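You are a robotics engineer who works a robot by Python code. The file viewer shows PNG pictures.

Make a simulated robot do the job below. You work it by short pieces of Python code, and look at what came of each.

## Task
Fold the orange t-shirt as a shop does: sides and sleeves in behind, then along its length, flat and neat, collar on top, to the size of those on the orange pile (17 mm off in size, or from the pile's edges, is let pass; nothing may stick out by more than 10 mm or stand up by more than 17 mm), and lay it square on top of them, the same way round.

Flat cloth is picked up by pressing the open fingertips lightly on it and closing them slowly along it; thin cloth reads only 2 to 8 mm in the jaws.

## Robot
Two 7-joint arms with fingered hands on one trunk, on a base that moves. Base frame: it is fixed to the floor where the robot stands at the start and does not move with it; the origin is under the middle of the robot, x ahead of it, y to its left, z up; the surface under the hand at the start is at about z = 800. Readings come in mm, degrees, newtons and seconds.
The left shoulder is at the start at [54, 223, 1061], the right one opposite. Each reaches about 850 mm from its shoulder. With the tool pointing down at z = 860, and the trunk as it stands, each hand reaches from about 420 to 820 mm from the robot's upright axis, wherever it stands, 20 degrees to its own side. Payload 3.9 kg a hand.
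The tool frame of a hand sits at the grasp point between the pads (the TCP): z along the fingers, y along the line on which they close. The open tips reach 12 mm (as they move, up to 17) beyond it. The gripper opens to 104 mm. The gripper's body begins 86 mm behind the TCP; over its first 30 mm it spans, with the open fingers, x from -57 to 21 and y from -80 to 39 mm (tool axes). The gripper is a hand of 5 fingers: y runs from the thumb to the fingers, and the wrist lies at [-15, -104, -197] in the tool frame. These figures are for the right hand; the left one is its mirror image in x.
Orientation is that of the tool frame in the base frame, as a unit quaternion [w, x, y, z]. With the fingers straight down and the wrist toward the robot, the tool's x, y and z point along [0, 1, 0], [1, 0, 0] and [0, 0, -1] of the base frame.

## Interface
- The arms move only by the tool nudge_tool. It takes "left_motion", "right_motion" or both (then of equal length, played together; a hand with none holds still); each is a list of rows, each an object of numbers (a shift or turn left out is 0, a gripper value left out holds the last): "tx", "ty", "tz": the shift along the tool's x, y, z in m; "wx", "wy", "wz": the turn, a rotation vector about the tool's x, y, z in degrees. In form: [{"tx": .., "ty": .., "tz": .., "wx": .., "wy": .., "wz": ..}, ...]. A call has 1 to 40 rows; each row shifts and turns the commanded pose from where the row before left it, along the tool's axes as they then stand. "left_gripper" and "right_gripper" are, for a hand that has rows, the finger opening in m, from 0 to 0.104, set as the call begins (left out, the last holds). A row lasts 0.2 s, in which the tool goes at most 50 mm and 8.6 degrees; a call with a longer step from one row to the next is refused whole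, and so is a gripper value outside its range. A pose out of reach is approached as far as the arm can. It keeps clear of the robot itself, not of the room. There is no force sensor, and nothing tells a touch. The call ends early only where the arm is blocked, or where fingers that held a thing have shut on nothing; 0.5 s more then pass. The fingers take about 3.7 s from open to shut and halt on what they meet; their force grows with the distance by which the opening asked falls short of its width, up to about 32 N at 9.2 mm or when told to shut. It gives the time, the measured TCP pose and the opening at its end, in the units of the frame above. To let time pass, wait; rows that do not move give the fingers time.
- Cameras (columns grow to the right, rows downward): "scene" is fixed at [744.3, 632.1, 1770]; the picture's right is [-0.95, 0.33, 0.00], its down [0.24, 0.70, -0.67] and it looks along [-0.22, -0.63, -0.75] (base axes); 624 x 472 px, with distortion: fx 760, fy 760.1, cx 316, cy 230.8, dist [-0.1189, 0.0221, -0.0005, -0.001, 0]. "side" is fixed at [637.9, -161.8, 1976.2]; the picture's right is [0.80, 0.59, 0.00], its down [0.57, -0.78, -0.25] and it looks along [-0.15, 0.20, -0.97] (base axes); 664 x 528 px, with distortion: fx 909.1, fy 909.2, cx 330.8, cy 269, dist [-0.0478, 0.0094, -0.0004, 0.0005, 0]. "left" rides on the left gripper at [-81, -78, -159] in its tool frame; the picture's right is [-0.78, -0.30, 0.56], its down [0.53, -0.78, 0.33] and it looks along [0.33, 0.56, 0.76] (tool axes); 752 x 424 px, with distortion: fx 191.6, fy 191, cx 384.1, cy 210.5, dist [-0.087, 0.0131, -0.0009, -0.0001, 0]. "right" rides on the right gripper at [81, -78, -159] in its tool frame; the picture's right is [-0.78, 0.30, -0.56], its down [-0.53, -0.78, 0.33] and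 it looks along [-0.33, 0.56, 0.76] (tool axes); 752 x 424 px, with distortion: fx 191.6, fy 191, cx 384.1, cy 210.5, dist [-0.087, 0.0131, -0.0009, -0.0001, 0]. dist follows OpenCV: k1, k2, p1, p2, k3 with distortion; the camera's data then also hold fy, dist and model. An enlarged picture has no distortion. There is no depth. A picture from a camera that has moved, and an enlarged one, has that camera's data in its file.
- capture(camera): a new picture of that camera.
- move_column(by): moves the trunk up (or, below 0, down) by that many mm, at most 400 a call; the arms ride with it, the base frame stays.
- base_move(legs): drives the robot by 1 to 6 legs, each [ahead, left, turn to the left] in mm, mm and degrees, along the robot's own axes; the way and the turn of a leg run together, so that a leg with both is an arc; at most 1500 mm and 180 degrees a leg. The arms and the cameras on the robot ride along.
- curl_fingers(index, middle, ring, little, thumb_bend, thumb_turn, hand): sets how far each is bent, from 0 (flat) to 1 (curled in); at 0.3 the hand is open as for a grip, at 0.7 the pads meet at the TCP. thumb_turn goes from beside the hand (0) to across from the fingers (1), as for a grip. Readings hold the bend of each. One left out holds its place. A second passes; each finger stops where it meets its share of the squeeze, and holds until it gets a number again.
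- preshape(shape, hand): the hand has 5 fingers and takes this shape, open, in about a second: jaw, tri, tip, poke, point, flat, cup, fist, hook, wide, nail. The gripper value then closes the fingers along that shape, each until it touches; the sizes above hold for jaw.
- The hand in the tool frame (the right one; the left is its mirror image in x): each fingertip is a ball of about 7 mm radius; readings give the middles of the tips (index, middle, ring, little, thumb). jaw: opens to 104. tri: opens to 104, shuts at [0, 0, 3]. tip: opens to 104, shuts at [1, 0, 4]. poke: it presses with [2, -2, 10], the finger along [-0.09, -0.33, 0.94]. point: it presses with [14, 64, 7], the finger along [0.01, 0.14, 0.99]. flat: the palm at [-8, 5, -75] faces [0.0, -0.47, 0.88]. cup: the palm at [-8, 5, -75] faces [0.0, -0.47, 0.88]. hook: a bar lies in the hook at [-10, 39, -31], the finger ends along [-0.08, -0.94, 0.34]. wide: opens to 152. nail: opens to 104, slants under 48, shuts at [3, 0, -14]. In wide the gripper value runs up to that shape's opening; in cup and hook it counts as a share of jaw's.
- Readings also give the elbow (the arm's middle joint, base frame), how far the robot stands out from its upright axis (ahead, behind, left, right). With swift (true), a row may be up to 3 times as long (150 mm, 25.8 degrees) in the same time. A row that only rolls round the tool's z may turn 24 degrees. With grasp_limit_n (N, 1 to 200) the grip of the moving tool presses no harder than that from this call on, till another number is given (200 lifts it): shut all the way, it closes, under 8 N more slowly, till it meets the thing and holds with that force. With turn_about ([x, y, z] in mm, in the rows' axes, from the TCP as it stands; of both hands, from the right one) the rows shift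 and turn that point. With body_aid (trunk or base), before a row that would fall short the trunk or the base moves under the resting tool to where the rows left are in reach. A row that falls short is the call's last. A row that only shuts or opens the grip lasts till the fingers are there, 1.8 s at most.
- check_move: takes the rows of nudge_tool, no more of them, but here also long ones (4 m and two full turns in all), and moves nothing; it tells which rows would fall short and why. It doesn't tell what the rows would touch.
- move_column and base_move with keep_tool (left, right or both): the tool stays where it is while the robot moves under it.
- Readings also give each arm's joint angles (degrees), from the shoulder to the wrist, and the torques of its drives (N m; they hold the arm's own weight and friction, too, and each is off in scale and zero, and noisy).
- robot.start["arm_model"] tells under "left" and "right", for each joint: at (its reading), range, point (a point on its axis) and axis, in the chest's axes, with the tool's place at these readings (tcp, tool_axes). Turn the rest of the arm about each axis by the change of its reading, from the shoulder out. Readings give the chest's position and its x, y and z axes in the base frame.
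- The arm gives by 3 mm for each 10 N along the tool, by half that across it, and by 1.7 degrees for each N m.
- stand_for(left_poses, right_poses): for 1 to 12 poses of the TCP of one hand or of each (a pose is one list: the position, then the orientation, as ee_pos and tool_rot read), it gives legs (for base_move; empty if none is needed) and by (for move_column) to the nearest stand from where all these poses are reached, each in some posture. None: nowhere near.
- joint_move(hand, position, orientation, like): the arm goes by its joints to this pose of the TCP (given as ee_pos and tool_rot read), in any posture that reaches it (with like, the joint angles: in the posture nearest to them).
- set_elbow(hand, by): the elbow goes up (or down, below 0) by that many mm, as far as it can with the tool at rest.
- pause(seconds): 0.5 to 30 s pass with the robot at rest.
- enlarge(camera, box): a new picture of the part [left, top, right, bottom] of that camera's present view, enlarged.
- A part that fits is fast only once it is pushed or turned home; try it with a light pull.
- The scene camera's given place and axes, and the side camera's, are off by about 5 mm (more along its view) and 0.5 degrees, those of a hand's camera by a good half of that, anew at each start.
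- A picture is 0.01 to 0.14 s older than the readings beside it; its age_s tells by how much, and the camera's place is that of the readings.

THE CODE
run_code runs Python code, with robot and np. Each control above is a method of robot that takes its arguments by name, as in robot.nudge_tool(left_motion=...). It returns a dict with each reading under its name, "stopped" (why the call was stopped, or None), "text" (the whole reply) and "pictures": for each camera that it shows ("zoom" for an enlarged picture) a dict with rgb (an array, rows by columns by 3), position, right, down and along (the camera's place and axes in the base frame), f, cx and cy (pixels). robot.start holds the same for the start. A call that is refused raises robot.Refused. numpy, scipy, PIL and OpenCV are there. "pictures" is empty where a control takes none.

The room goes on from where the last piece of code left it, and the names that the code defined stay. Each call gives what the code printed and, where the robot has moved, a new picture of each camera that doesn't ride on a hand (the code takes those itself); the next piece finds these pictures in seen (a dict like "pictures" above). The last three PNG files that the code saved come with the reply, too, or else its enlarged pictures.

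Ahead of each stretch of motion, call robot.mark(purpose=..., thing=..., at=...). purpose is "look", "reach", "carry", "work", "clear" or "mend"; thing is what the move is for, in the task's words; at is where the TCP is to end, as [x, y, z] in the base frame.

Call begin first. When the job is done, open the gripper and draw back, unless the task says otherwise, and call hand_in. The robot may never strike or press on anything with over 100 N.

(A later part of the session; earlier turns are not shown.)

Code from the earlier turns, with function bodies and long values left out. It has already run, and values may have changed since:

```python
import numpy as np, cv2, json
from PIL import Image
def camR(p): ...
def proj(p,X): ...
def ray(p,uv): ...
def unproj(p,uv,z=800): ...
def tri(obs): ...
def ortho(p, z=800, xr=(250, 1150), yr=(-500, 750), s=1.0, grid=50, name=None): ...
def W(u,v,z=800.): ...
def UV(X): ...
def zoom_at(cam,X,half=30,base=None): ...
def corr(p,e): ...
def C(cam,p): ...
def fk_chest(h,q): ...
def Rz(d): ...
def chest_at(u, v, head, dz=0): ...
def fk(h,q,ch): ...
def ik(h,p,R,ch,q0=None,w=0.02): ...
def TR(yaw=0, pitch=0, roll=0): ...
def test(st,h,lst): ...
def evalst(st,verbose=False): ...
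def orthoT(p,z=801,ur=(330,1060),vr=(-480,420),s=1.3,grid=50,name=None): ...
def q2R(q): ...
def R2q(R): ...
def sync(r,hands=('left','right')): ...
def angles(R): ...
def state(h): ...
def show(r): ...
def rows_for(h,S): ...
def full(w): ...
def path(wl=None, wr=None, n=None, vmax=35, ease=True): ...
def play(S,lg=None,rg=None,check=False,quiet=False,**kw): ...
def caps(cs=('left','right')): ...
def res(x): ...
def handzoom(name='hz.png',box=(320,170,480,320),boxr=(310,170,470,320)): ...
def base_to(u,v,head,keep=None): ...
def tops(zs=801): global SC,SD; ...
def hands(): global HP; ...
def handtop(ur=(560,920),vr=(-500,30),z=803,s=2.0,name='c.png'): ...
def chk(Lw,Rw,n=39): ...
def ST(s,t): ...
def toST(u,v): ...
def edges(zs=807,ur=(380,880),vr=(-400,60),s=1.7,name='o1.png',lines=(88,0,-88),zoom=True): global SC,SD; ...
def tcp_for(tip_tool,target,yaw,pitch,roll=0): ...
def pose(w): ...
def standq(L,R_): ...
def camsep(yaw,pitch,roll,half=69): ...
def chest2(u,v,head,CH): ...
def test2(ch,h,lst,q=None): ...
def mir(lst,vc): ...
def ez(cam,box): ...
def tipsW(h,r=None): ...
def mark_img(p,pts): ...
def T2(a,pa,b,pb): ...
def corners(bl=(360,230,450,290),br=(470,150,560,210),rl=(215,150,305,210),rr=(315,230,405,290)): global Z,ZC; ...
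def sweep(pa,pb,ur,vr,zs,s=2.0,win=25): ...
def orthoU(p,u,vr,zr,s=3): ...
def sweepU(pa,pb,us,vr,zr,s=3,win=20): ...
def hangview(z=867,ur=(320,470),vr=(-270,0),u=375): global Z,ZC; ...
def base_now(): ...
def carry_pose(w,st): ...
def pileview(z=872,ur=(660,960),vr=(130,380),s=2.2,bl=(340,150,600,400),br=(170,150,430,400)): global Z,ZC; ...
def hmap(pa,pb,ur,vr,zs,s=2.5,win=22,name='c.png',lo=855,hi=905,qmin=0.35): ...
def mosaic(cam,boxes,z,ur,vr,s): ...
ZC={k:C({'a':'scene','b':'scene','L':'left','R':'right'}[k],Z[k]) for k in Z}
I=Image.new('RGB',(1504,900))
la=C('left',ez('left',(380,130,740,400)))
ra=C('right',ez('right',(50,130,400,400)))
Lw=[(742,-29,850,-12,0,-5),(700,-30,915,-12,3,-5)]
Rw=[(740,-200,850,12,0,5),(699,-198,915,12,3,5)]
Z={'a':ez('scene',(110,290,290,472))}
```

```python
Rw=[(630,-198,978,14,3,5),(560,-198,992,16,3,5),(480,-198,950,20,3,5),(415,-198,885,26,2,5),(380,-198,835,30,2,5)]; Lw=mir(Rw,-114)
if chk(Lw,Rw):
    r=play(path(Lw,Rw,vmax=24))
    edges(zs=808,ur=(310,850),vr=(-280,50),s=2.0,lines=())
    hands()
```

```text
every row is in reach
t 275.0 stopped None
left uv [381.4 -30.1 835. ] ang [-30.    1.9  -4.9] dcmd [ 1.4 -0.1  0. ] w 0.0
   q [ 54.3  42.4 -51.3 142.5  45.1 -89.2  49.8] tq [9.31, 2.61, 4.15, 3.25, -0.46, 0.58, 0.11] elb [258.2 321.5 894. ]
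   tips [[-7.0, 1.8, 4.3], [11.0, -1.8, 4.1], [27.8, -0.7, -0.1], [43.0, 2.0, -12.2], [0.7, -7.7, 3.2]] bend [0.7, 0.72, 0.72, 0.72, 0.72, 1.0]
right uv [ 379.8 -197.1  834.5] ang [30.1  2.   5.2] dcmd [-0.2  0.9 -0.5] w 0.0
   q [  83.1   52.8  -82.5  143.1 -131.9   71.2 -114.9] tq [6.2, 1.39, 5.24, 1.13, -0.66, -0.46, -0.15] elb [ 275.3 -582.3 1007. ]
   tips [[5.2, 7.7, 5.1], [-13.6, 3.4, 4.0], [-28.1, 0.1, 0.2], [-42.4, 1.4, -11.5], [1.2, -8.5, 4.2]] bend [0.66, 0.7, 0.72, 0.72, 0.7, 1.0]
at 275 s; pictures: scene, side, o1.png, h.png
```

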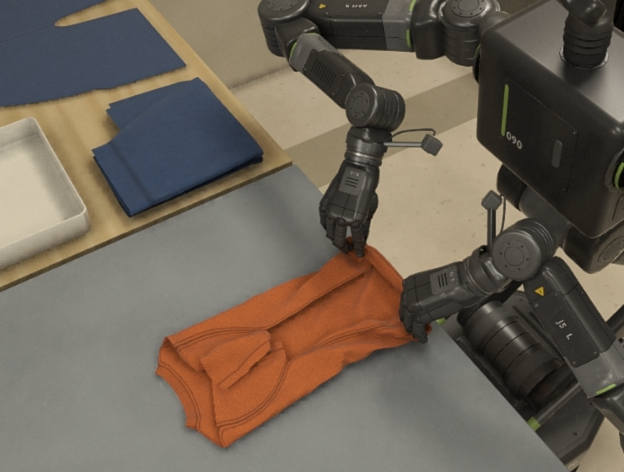

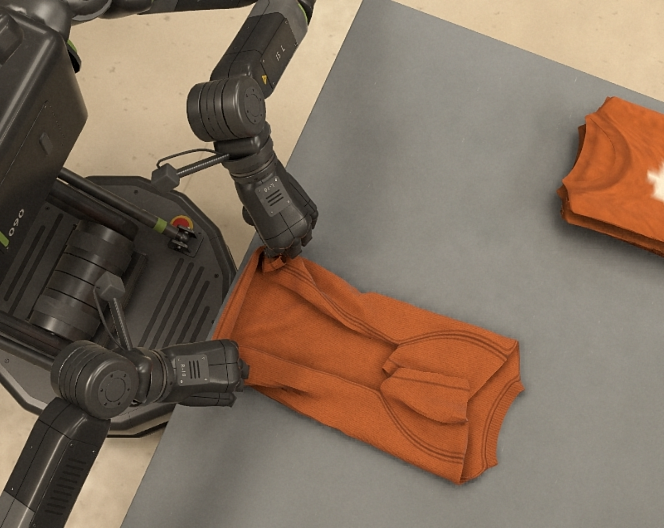

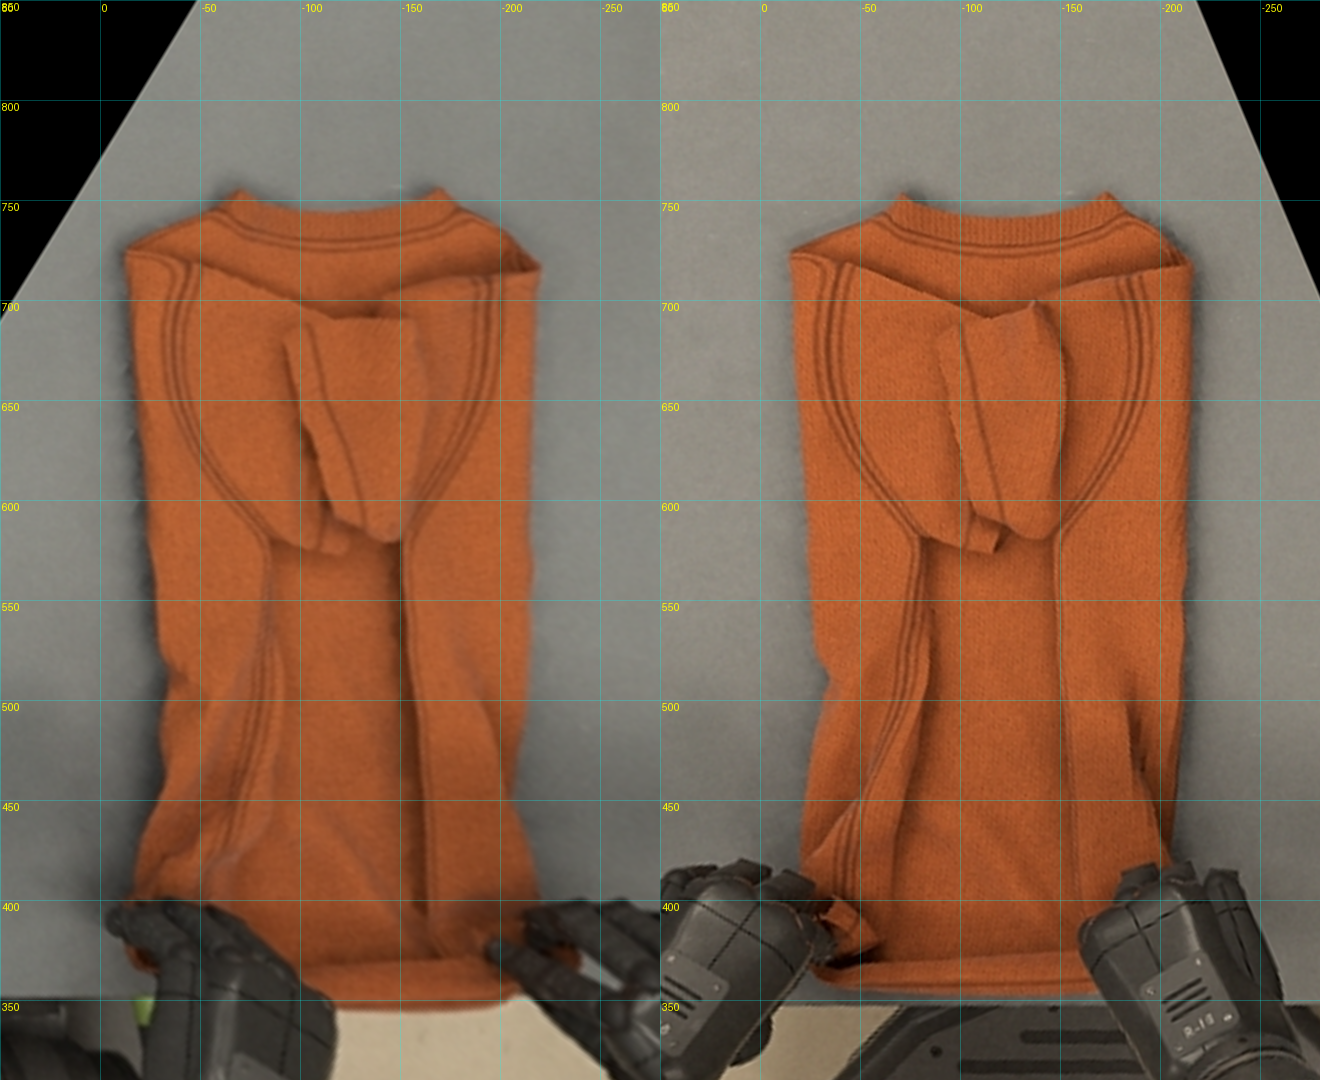

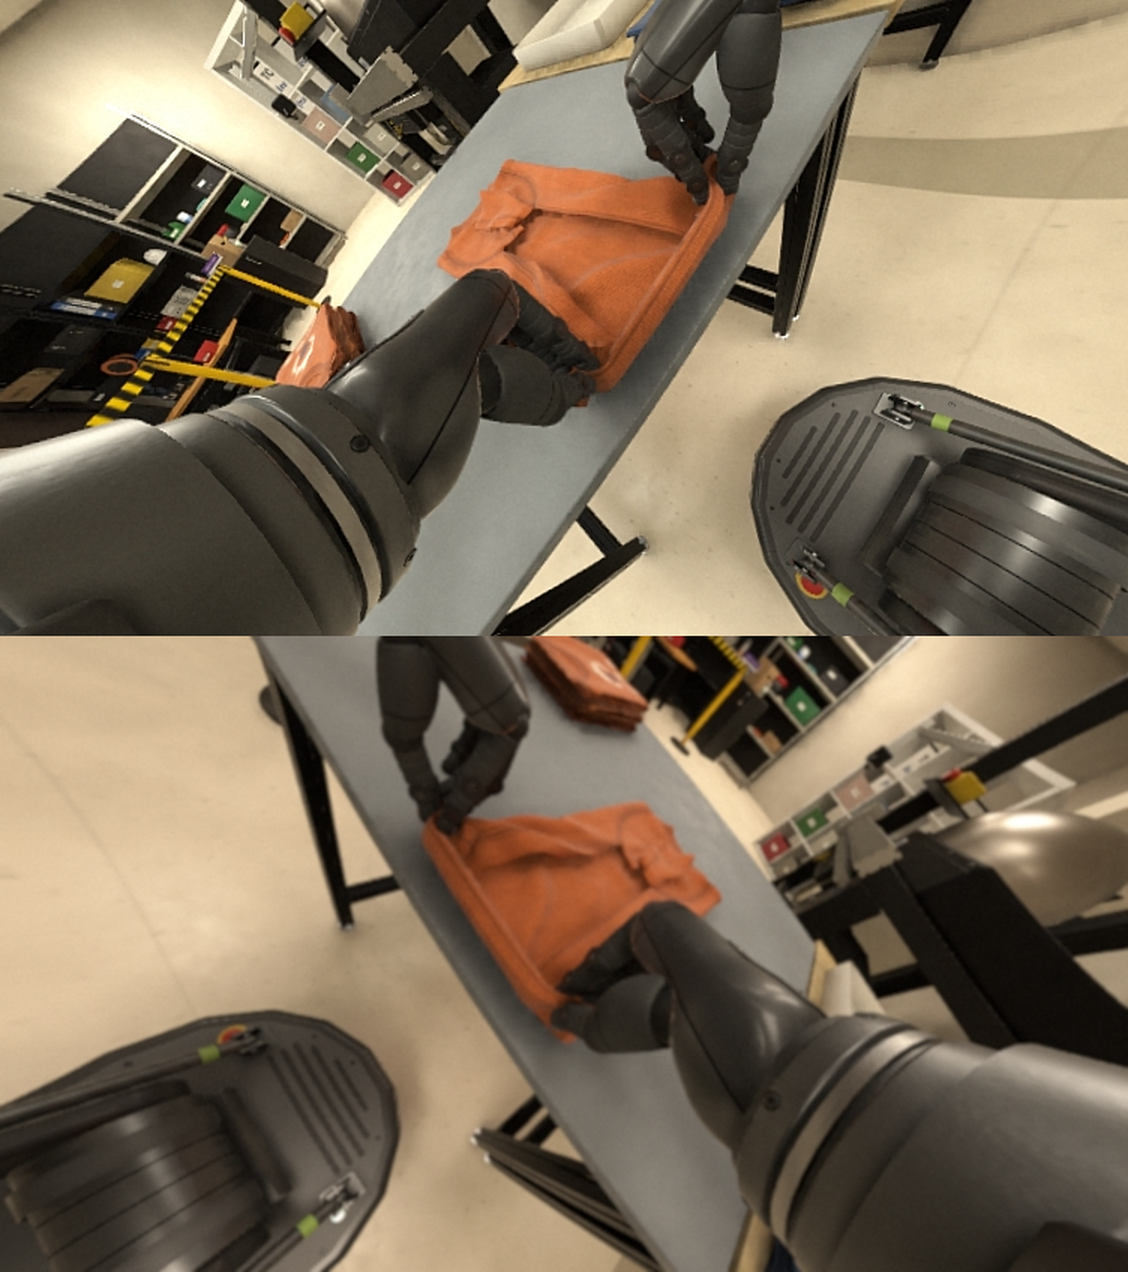

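```python
Lw=[(381,-30,838,-30,2,-5)]; Rw=[(380,-198,838,30,2,5)]
r=play(path(Lw,Rw,n=5),lg=30,rg=30,quiet=True)
r=base_to(-40,-118,0); print(base_now())
edges(zs=806,ur=(290,800),vr=(-280,50),s=2.0,lines=())
hands()
```

```text
t 279.5 stopped None
left uv [327.3 -37.3 837.8] ang [-29.6   1.9  -4.9] dcmd [0. 0. 0.] w 32.0
   q [ 54.7  42.3 -50.9 142.4  45.7 -89.4  49.7] tq [9.22, 1.6, 4.44, 3.14, -0.56, 0.61, 0.15] elb [201.8 313.2 895. ]
   tips [[-6.2, 21.5, 4.0], [11.6, 21.8, 4.2], [28.1, 22.1, 0.2], [42.8, 24.1, -12.0], [0.3, -23.0, 2.8]] bend [0.58, 0.59, 0.59, 0.59, 0.57, 1.0]
right uv [ 325.7 -205.2  837.8] ang [30.5  2.   5.2] dcmd [0. 0. 0.] w 30.4
   q [  83.5   52.9  -82.2  143.2 -131.2   71.3 -115.1] tq [6.36, 0.76, 5.36, 1.39, -0.8, -0.46, -0.05] elb [ 224.  -590.8 1008. ]
   tips [[6.4, 21.8, 4.4], [-10.8, 22.3, 4.1], [-26.7, 21.7, -0.3], [-43.1, 24.0, -11.5], [0.5, -22.9, 3.3]] bend [0.59, 0.58, 0.59, 0.58, 0.58, 1.0]
base [-10.1, -126.7, 13.7] chest [3.9, -122.9, 1067.4] moved {'left': array([-53.7,  -7.3,  -0.2,   0.4,  -0.1,   0.1]), 'right': array([-54.3,  -7.2,  -0.2,   0.5,   0. ,   0.2])}
(np.float64(-38.765202162039), np.float64(-121.04610320591178), 0.5)
at 280 s; pictures: scene, side, o1.png, h.png
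```

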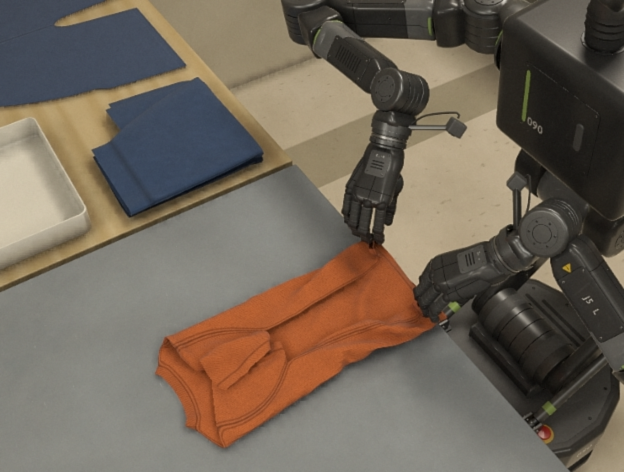

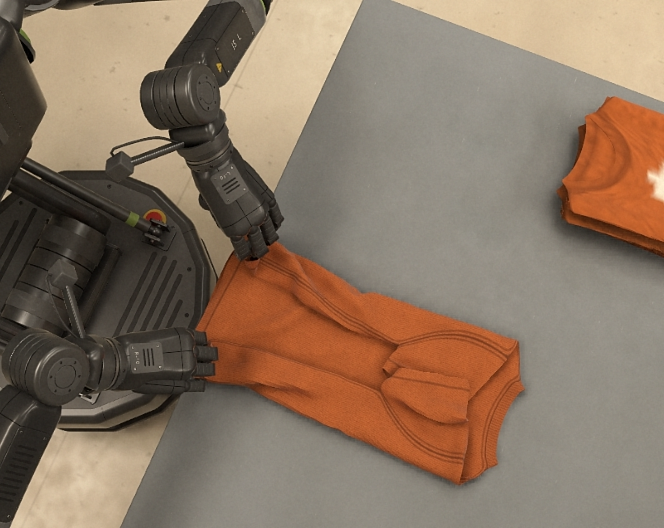

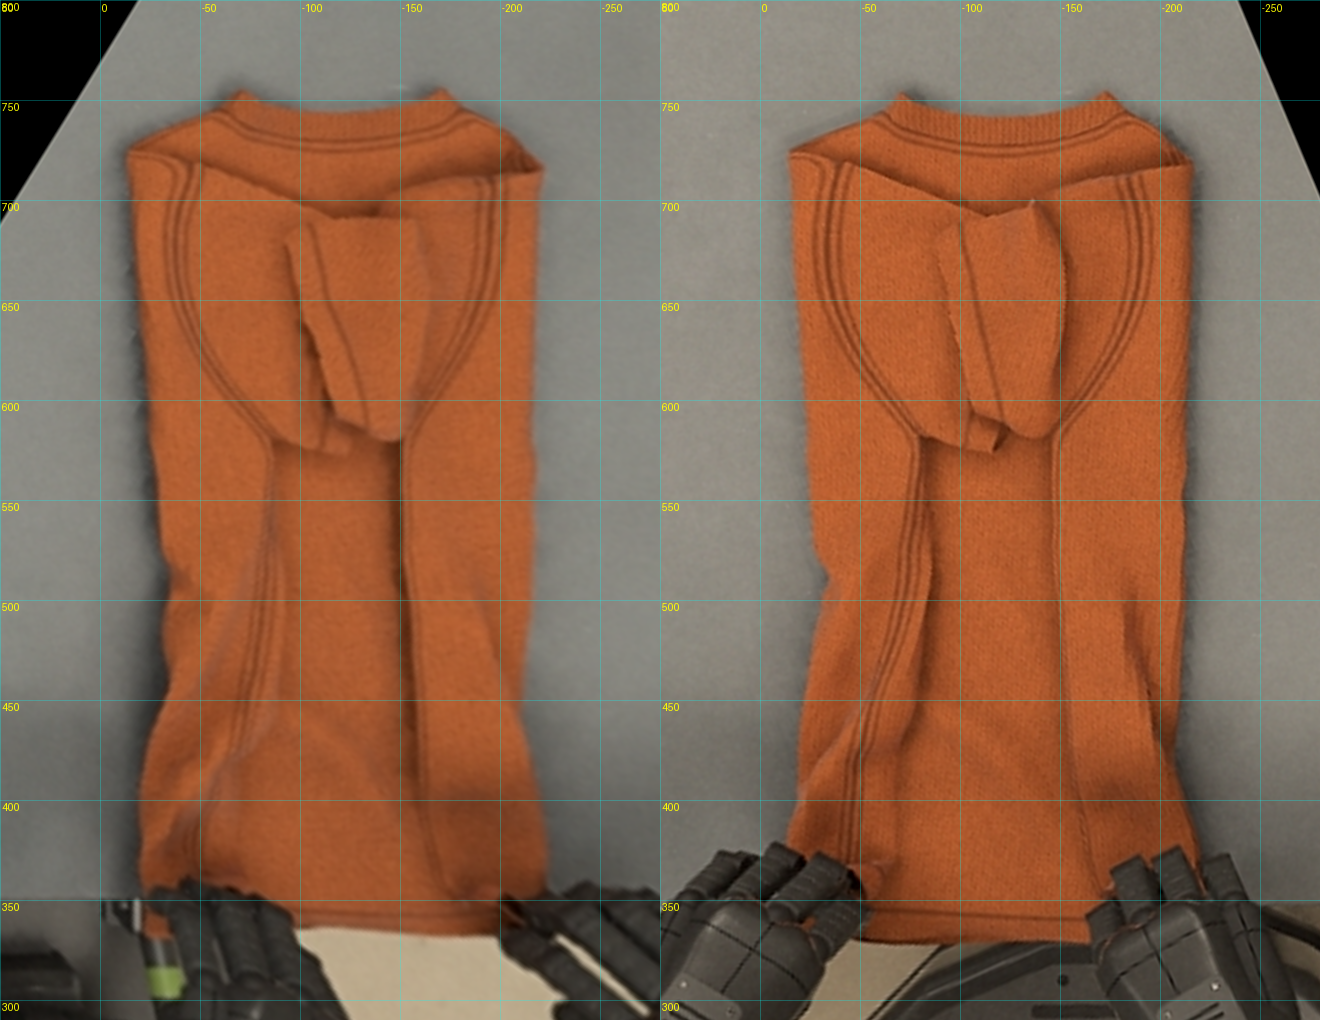

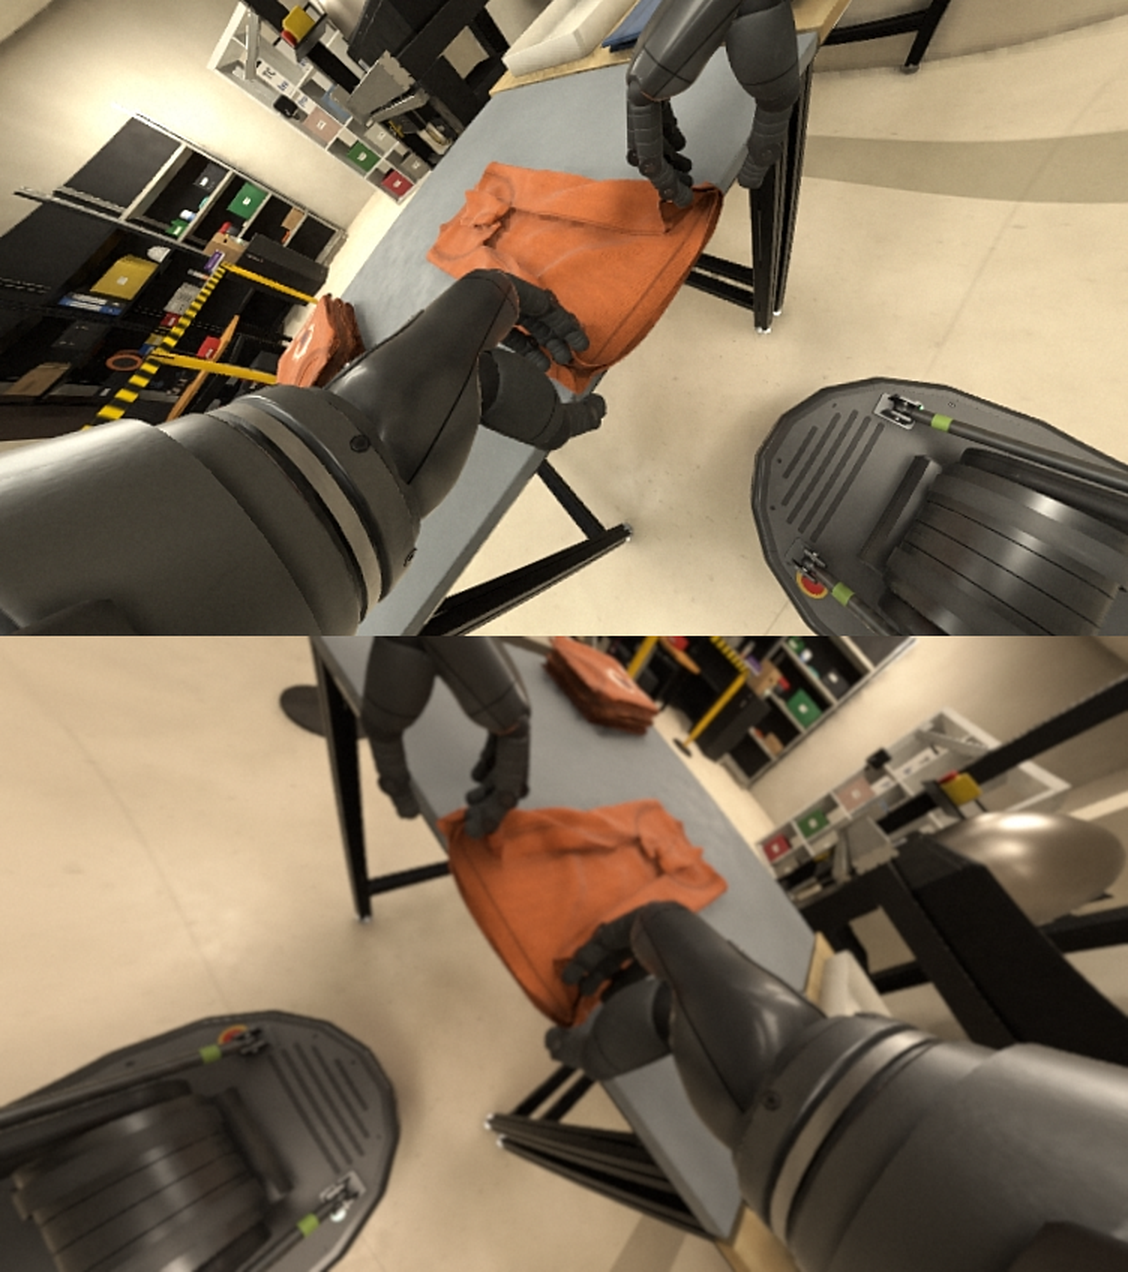

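```python
corners(bl=(350,205,450,275),br=(415,100,515,170),rl=(270,100,370,170),rr=(335,195,435,275))
a=ez('scene',(300,215,460,375)); Image.fromarray(a['rgb']).resize((936,706),Image.LANCZOS).save('c.png')
```

```text
at 280 s; pictures: z.png, c.png
```

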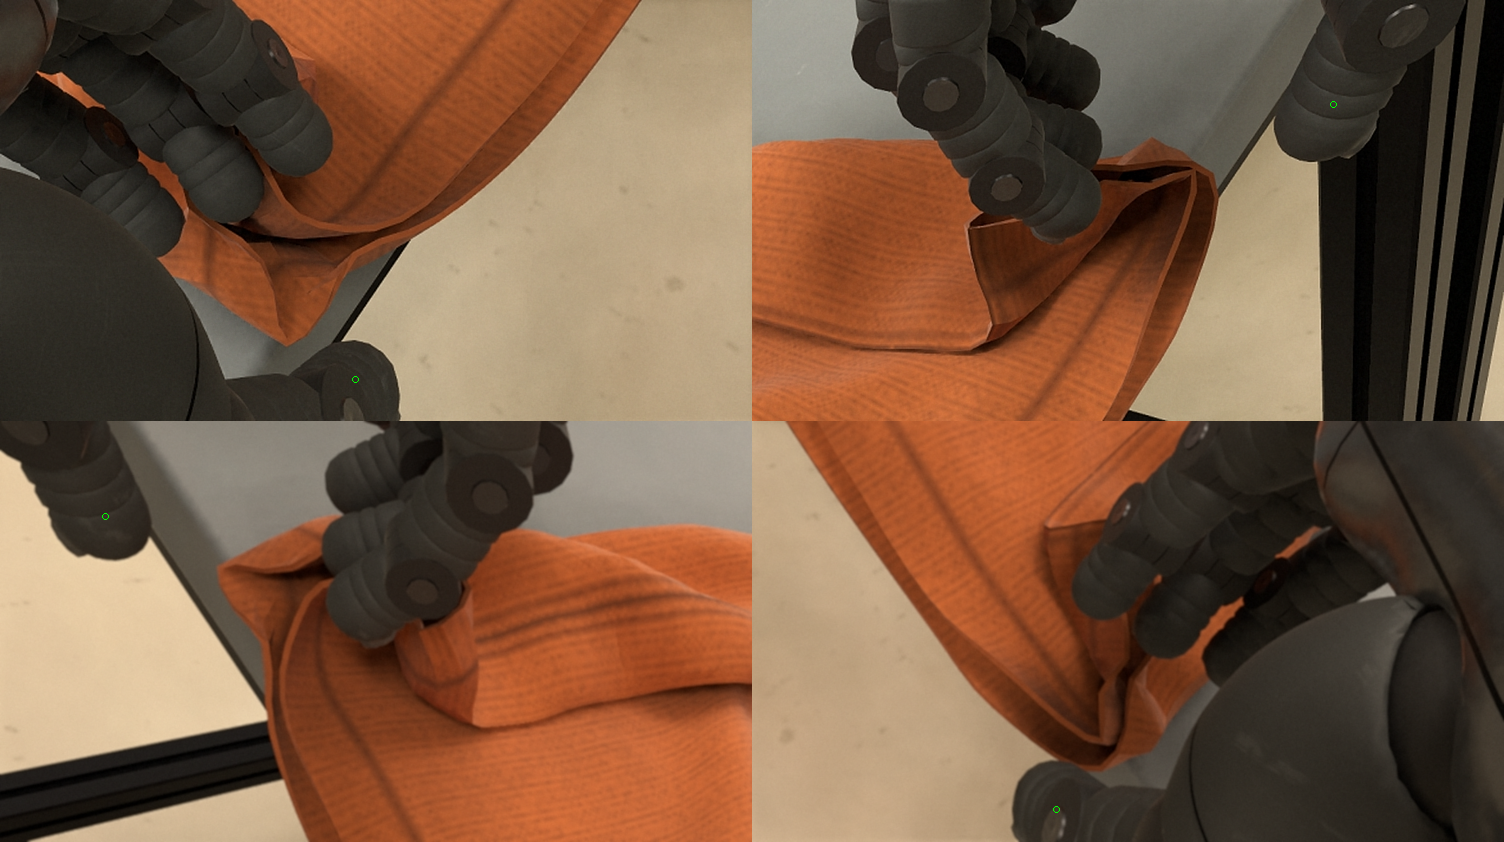

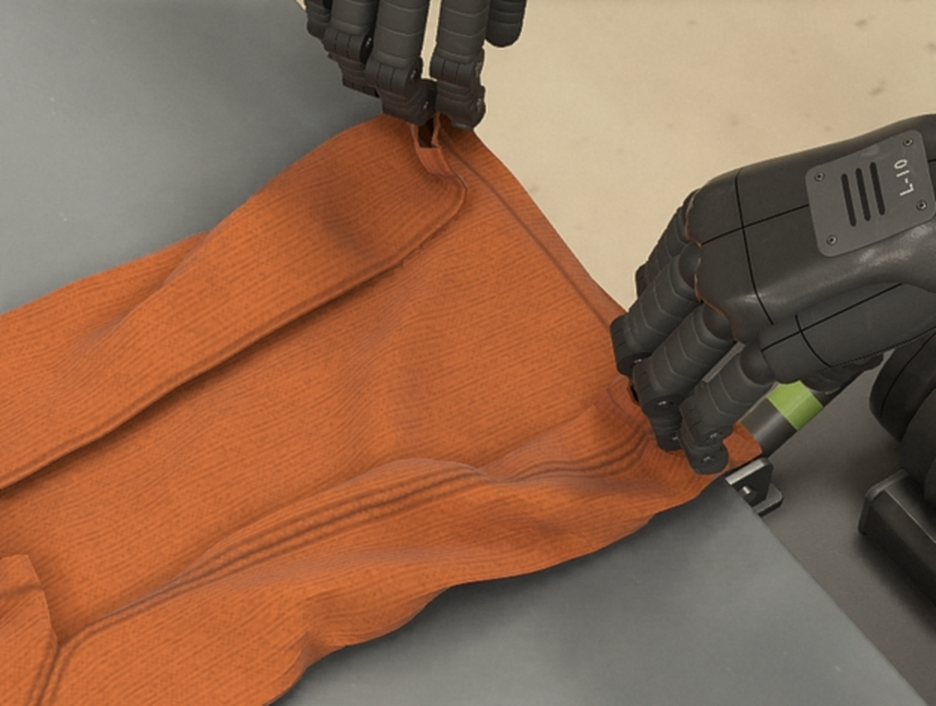

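```python
print('R base',T2(ZC['LR'],(238,343),ZC['RR'],(295,106)))
sc=C('scene',ez('scene',(355,230,405,280))); sd=C('side',ez('side',(225,235,295,295))); sd2=C('side',ez('side',(185,315,255,395))); sc2=C('scene',ez('scene',(400,295,455,345)))
I=Image.new('RGB',(1330,1050))
for k,p in enumerate((sc,sc2,sd,sd2)): I.paste(Image.fromarray(p['rgb']),((k%2)*665,(k//2)*500))
I.save('z.png')
for z in(815,825,832): print(z,'R top',UV(unproj(ZC['LR'],(218,228),z)),'L base',UV(unproj(ZC['RL'],(480,304),z)),'L top',UV(unproj(ZC['RL'],(420,206),z)))
for h in('left','right'): print(h,np.array([UV(t) for t in tipsW(h)]))
```

```text
R base (array([ 357. , -167.8,  807.2]), array([-2.8, -2.2]), array([-2.8,  1.8]))
815 R top [ 374.3 -190.5  815. ] L base [367.4 -72.8 815. ] L top [369.1 -44.5 815. ]
825 R top [ 366.2 -183.1  825. ] L base [359.5 -79.1 825. ] L top [361.2 -52.3 825. ]
832 R top [ 360.6 -178.   832. ] L base [354.  -83.5 832. ] L top [355.6 -57.8 832. ]
left [[342.9 -53.7 835.1]
 [352.  -38.4 833.4]
 [360.4 -23.9 836. ]
 [369.6 -11.1 846.9]
 [307.4 -26.  834.2]]
right [[ 341.1 -188.2  834.8]
 [ 350.3 -202.7  833.5]
 [ 357.9 -217.1  836.4]
 [ 368.4 -231.   846.2]
 [ 305.6 -216.1  833.8]]
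at 280 s; pictures: z.png
```

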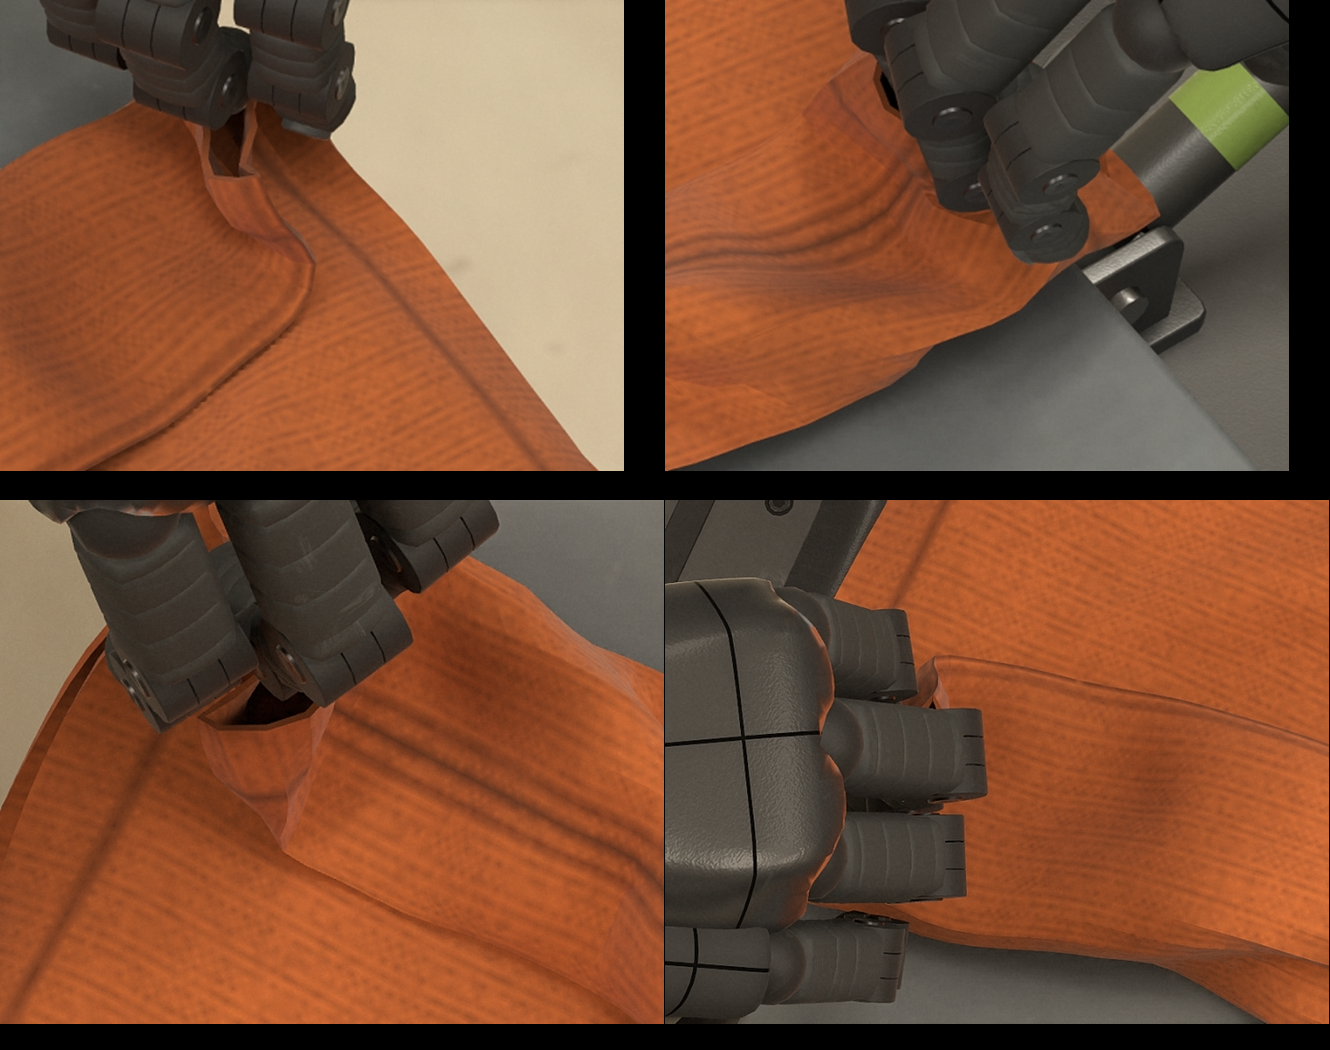

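```python
robot.mark(purpose='mend',thing='side flaps of the orange t-shirt at the hem',at=W(345,-92,828).tolist())
Lw=[(329,-39,852,-27,1,-6),(355,-50,852,-12,-3,-10)]; Rw=[(328,-203,852,27,1,6),(356,-186,852,12,-3,10)]
if chk(Lw+[(355,-50,824,-12,-3,-10),(345,-92,832,-12,-3,-27)],Rw+[(356,-186,824,12,-3,10),(345,-146,832,12,-3,27)]):
    r=play(path(Lw,Rw,vmax=22),quiet=True)
    Z={'L':ez('left',(380,190,520,300)),'R':ez('right',(250,190,390,300))}; ZC={k:C({'L':'left','R':'right'}[k],Z[k]) for k in Z}
    Image.fromarray(np.hstack([Z['L']['rgb'],Z['R']['rgb']])).save('z.png')
    hands(); handtop(ur=(300,480),vr=(-250,10),z=812,s=3)
```

```text
every row is in reach
at 282 s; pictures: scene, side, z.png, h.png, c.png
```

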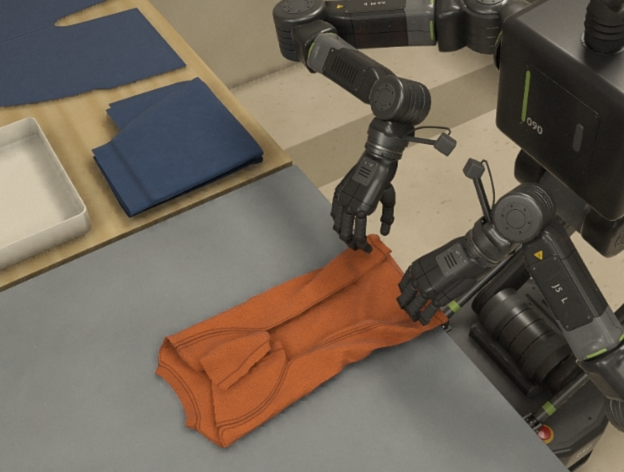

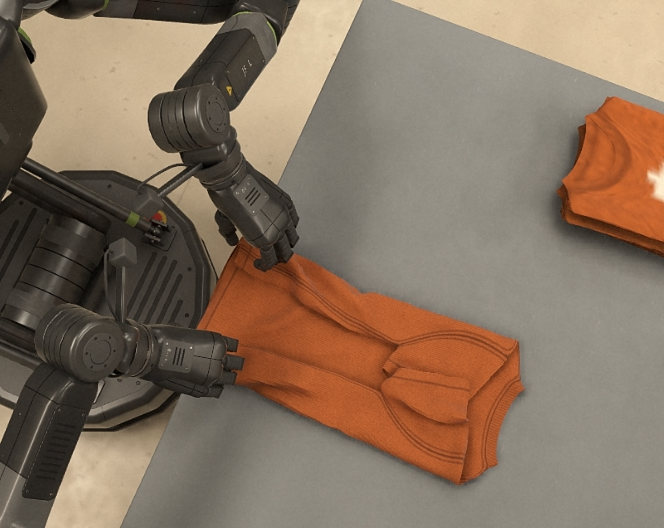

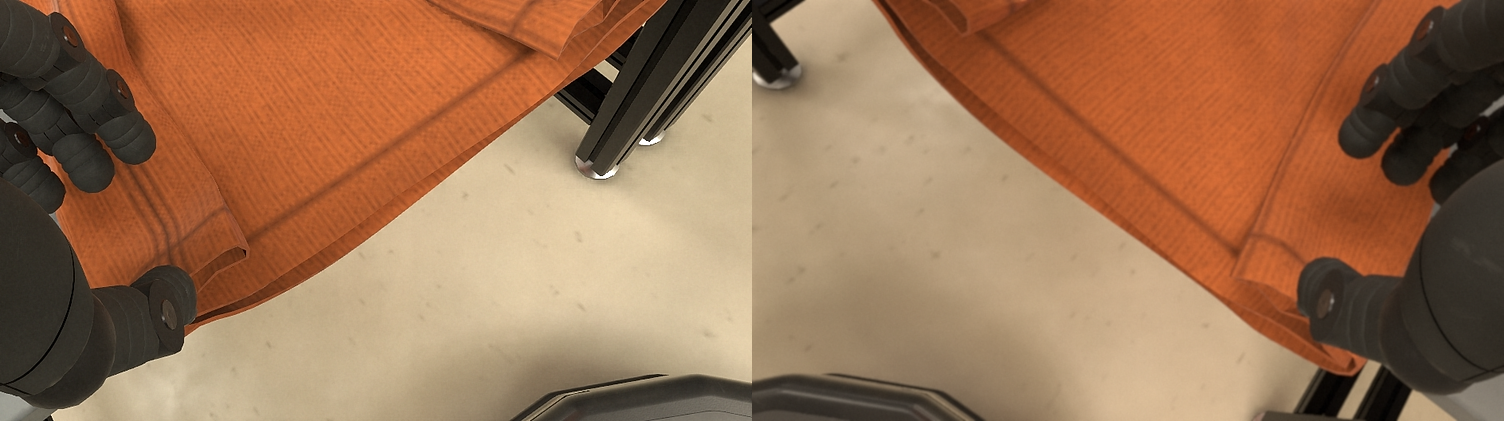

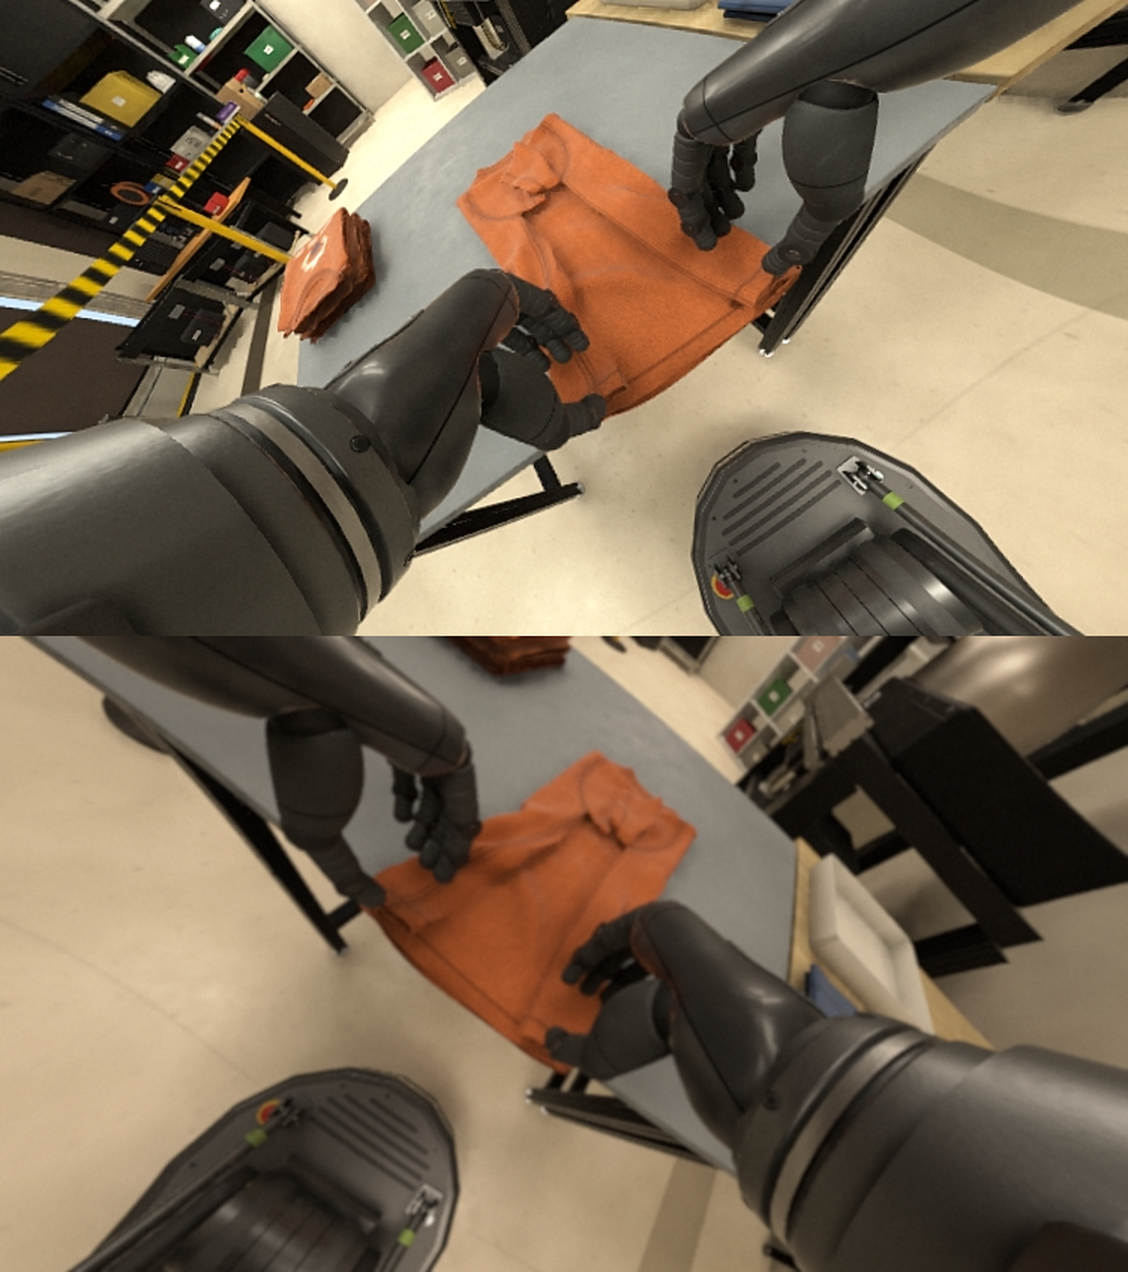

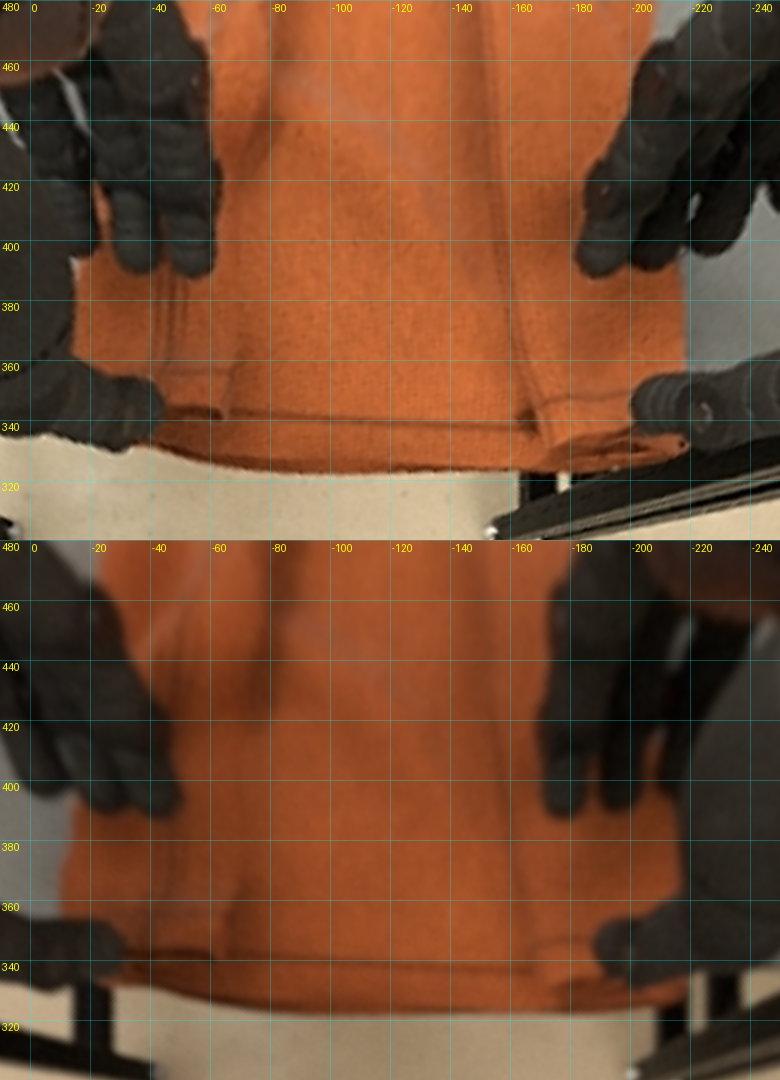

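```python
Lw=[(357,-49,835,-13,5,-9),(357,-49,818,-14,7,-9)]; Rw=[(353,-186,835,13,5,9),(352,-186,818,14,7,9)]
if chk(Lw,Rw):
    r=play(path(Lw,Rw,vmax=12),quiet=True)
    r=play({h:np.array([state(h)]*7) for h in('left','right')},lg=0,rg=0)
    corners(bl=(350,215,450,285),br=(440,115,540,185),rl=(235,115,335,185),rr=(320,215,420,285))
```

```text
every row is in reach
t 287.6 stopped None
left uv [358.  -48.3 818.2] ang [-14.    6.8  -9.3] dcmd [1.  0.7 0.2] w 2.6
   q [ 50.4  39.3 -55.2 140.4  28.2 -89.2  63.4] tq [8.78, 1.36, 4.35, 3.81, -0.62, 0.53, 0.14] elb [196.5 299.  872. ]
   tips [[-6.9, 9.5, 3.9], [12.7, 7.9, 3.8], [28.3, 4.1, 0.6], [43.2, 4.3, -11.7], [2.1, 6.5, -4.3]] bend [0.7, 0.68, 0.71, 0.71, 0.75, 1.0]
right uv [ 352.6 -185.4  818.3] ang [14.1  6.9  9. ] dcmd [0.6 0.6 0.3] w 0.0
   q [  78.3   45.9  -85.4  141.6 -149.1   79.8  -94.7] tq [6.52, 1.06, 5.21, 2.32, -0.84, -0.26, -0.04] elb [ 245.  -562.8  979. ]
   tips [[8.4, 2.4, 3.8], [-10.0, -1.0, 3.0], [-27.7, 0.2, 1.0], [-42.1, 0.9, -13.1], [-0.7, 0.9, 1.1]] bend [0.7, 0.72, 0.72, 0.72, 0.7, 1.0]
at 288 s; pictures: scene, side, z.png
```

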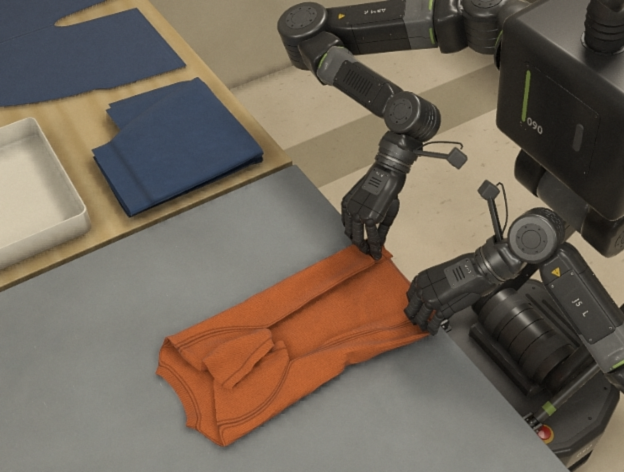

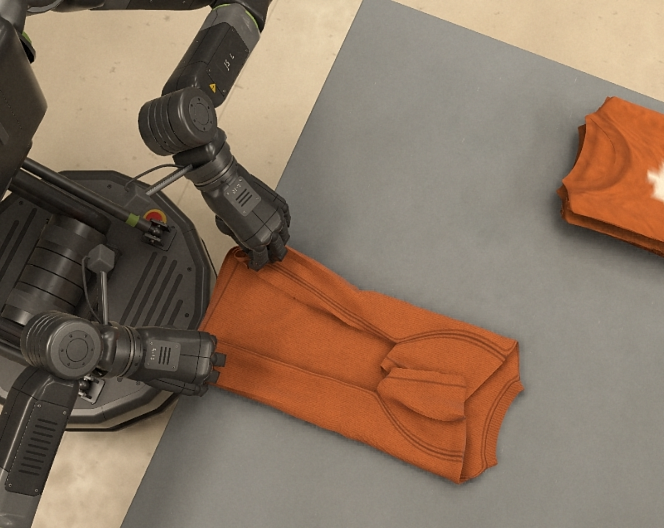

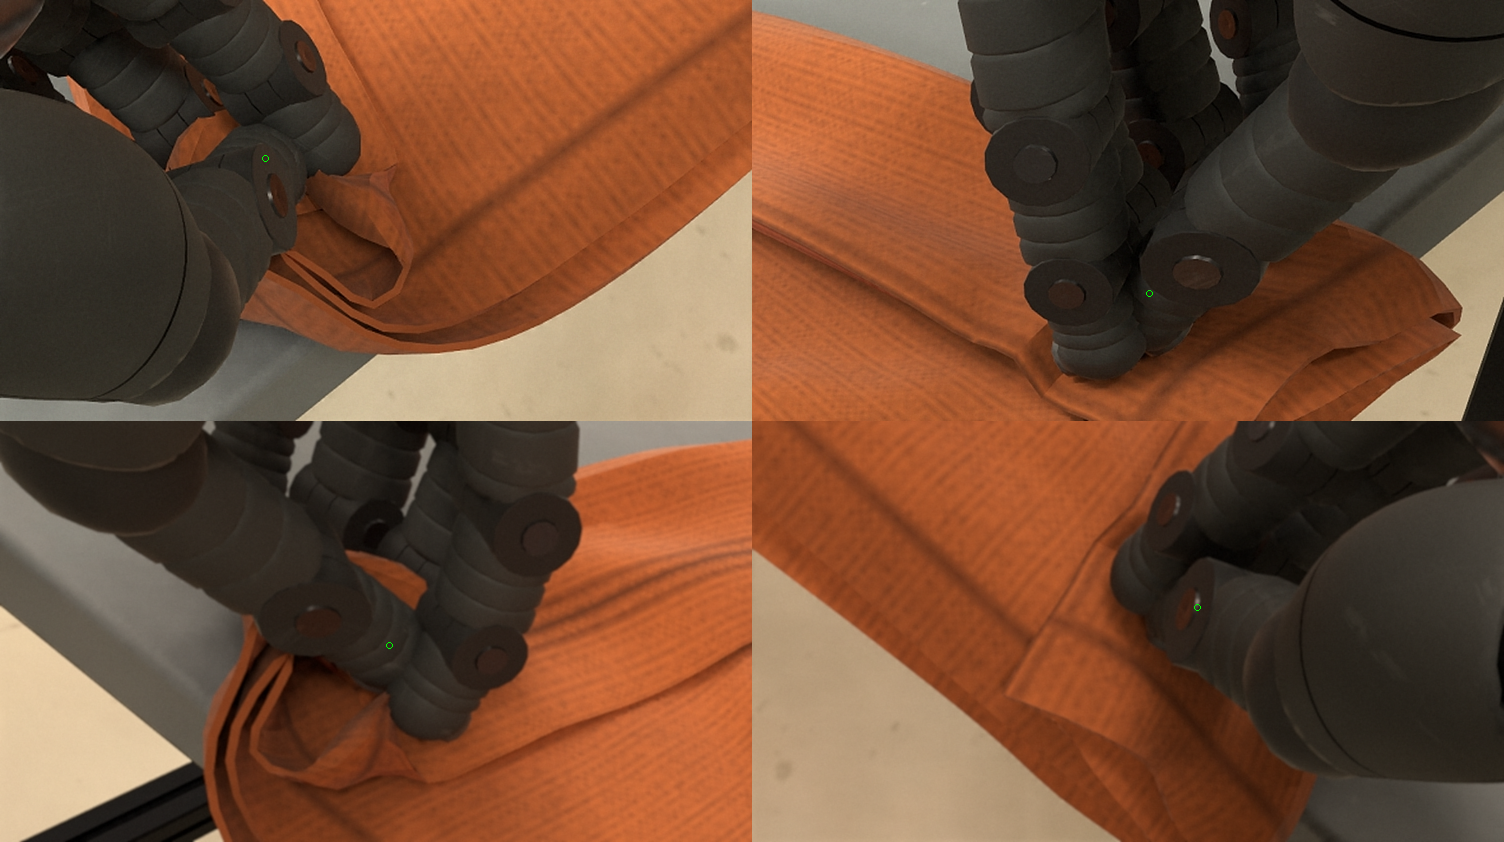

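```python
Lw=[(350,-76,821,-21,6,-14)]; Rw=[(354,-160,818.5,21,5,14)]
if chk(Lw+[(346,-90,822,-25,6,-17)],Rw+[(354,-147,819.5,25,5,17)]):
    r=play(path(Lw,Rw,vmax=9))
    edges(zs=807,ur=(290,600),vr=(-280,50),s=2.0,lines=())
    hands(); handtop(ur=(300,520),vr=(-250,10),z=808,s=3)
```

```text
every row is in reach
t 289.7 stopped None
left uv [350.7 -75.6 821. ] ang [-21.    6.  -14.1] dcmd [0.7 0.4 0. ] w 2.3
   q [ 50.2  38.5 -53.8 138.3  34.8 -82.3  59.3] tq [8.89, 1.2, 4.61, 4.33, -0.6, 0.62, 0.16] elb [197.7 295.7 870. ]
   tips [[-7.5, 8.6, 2.8], [12.7, 7.9, 3.8], [28.7, 3.2, 0.5], [43.2, 4.3, -11.7], [2.1, 6.5, -4.3]] bend [0.7, 0.68, 0.71, 0.71, 0.75, 1.0]
right uv [ 355.8 -159.6  818.2] ang [20.8  5.1 13.7] dcmd [ 1.8  0.4 -0.3] w 0.0
   q [  78.6   45.6  -84.1  137.1 -142.9   69.3 -100.6] tq [6.74, 0.63, 5.33, 2.23, -0.7, -0.36, -0.03] elb [ 247.4 -561.3  980. ]
   tips [[8.4, 2.4, 3.8], [-10.0, -1.0, 3.0], [-27.2, -0.7, 0.2], [-42.1, 0.9, -13.1], [0.1, 1.7, 1.1]] bend [0.7, 0.72, 0.72, 0.72, 0.7, 1.0]
at 292 s; pictures: scene, side, o1.png, h.png, c.png
```

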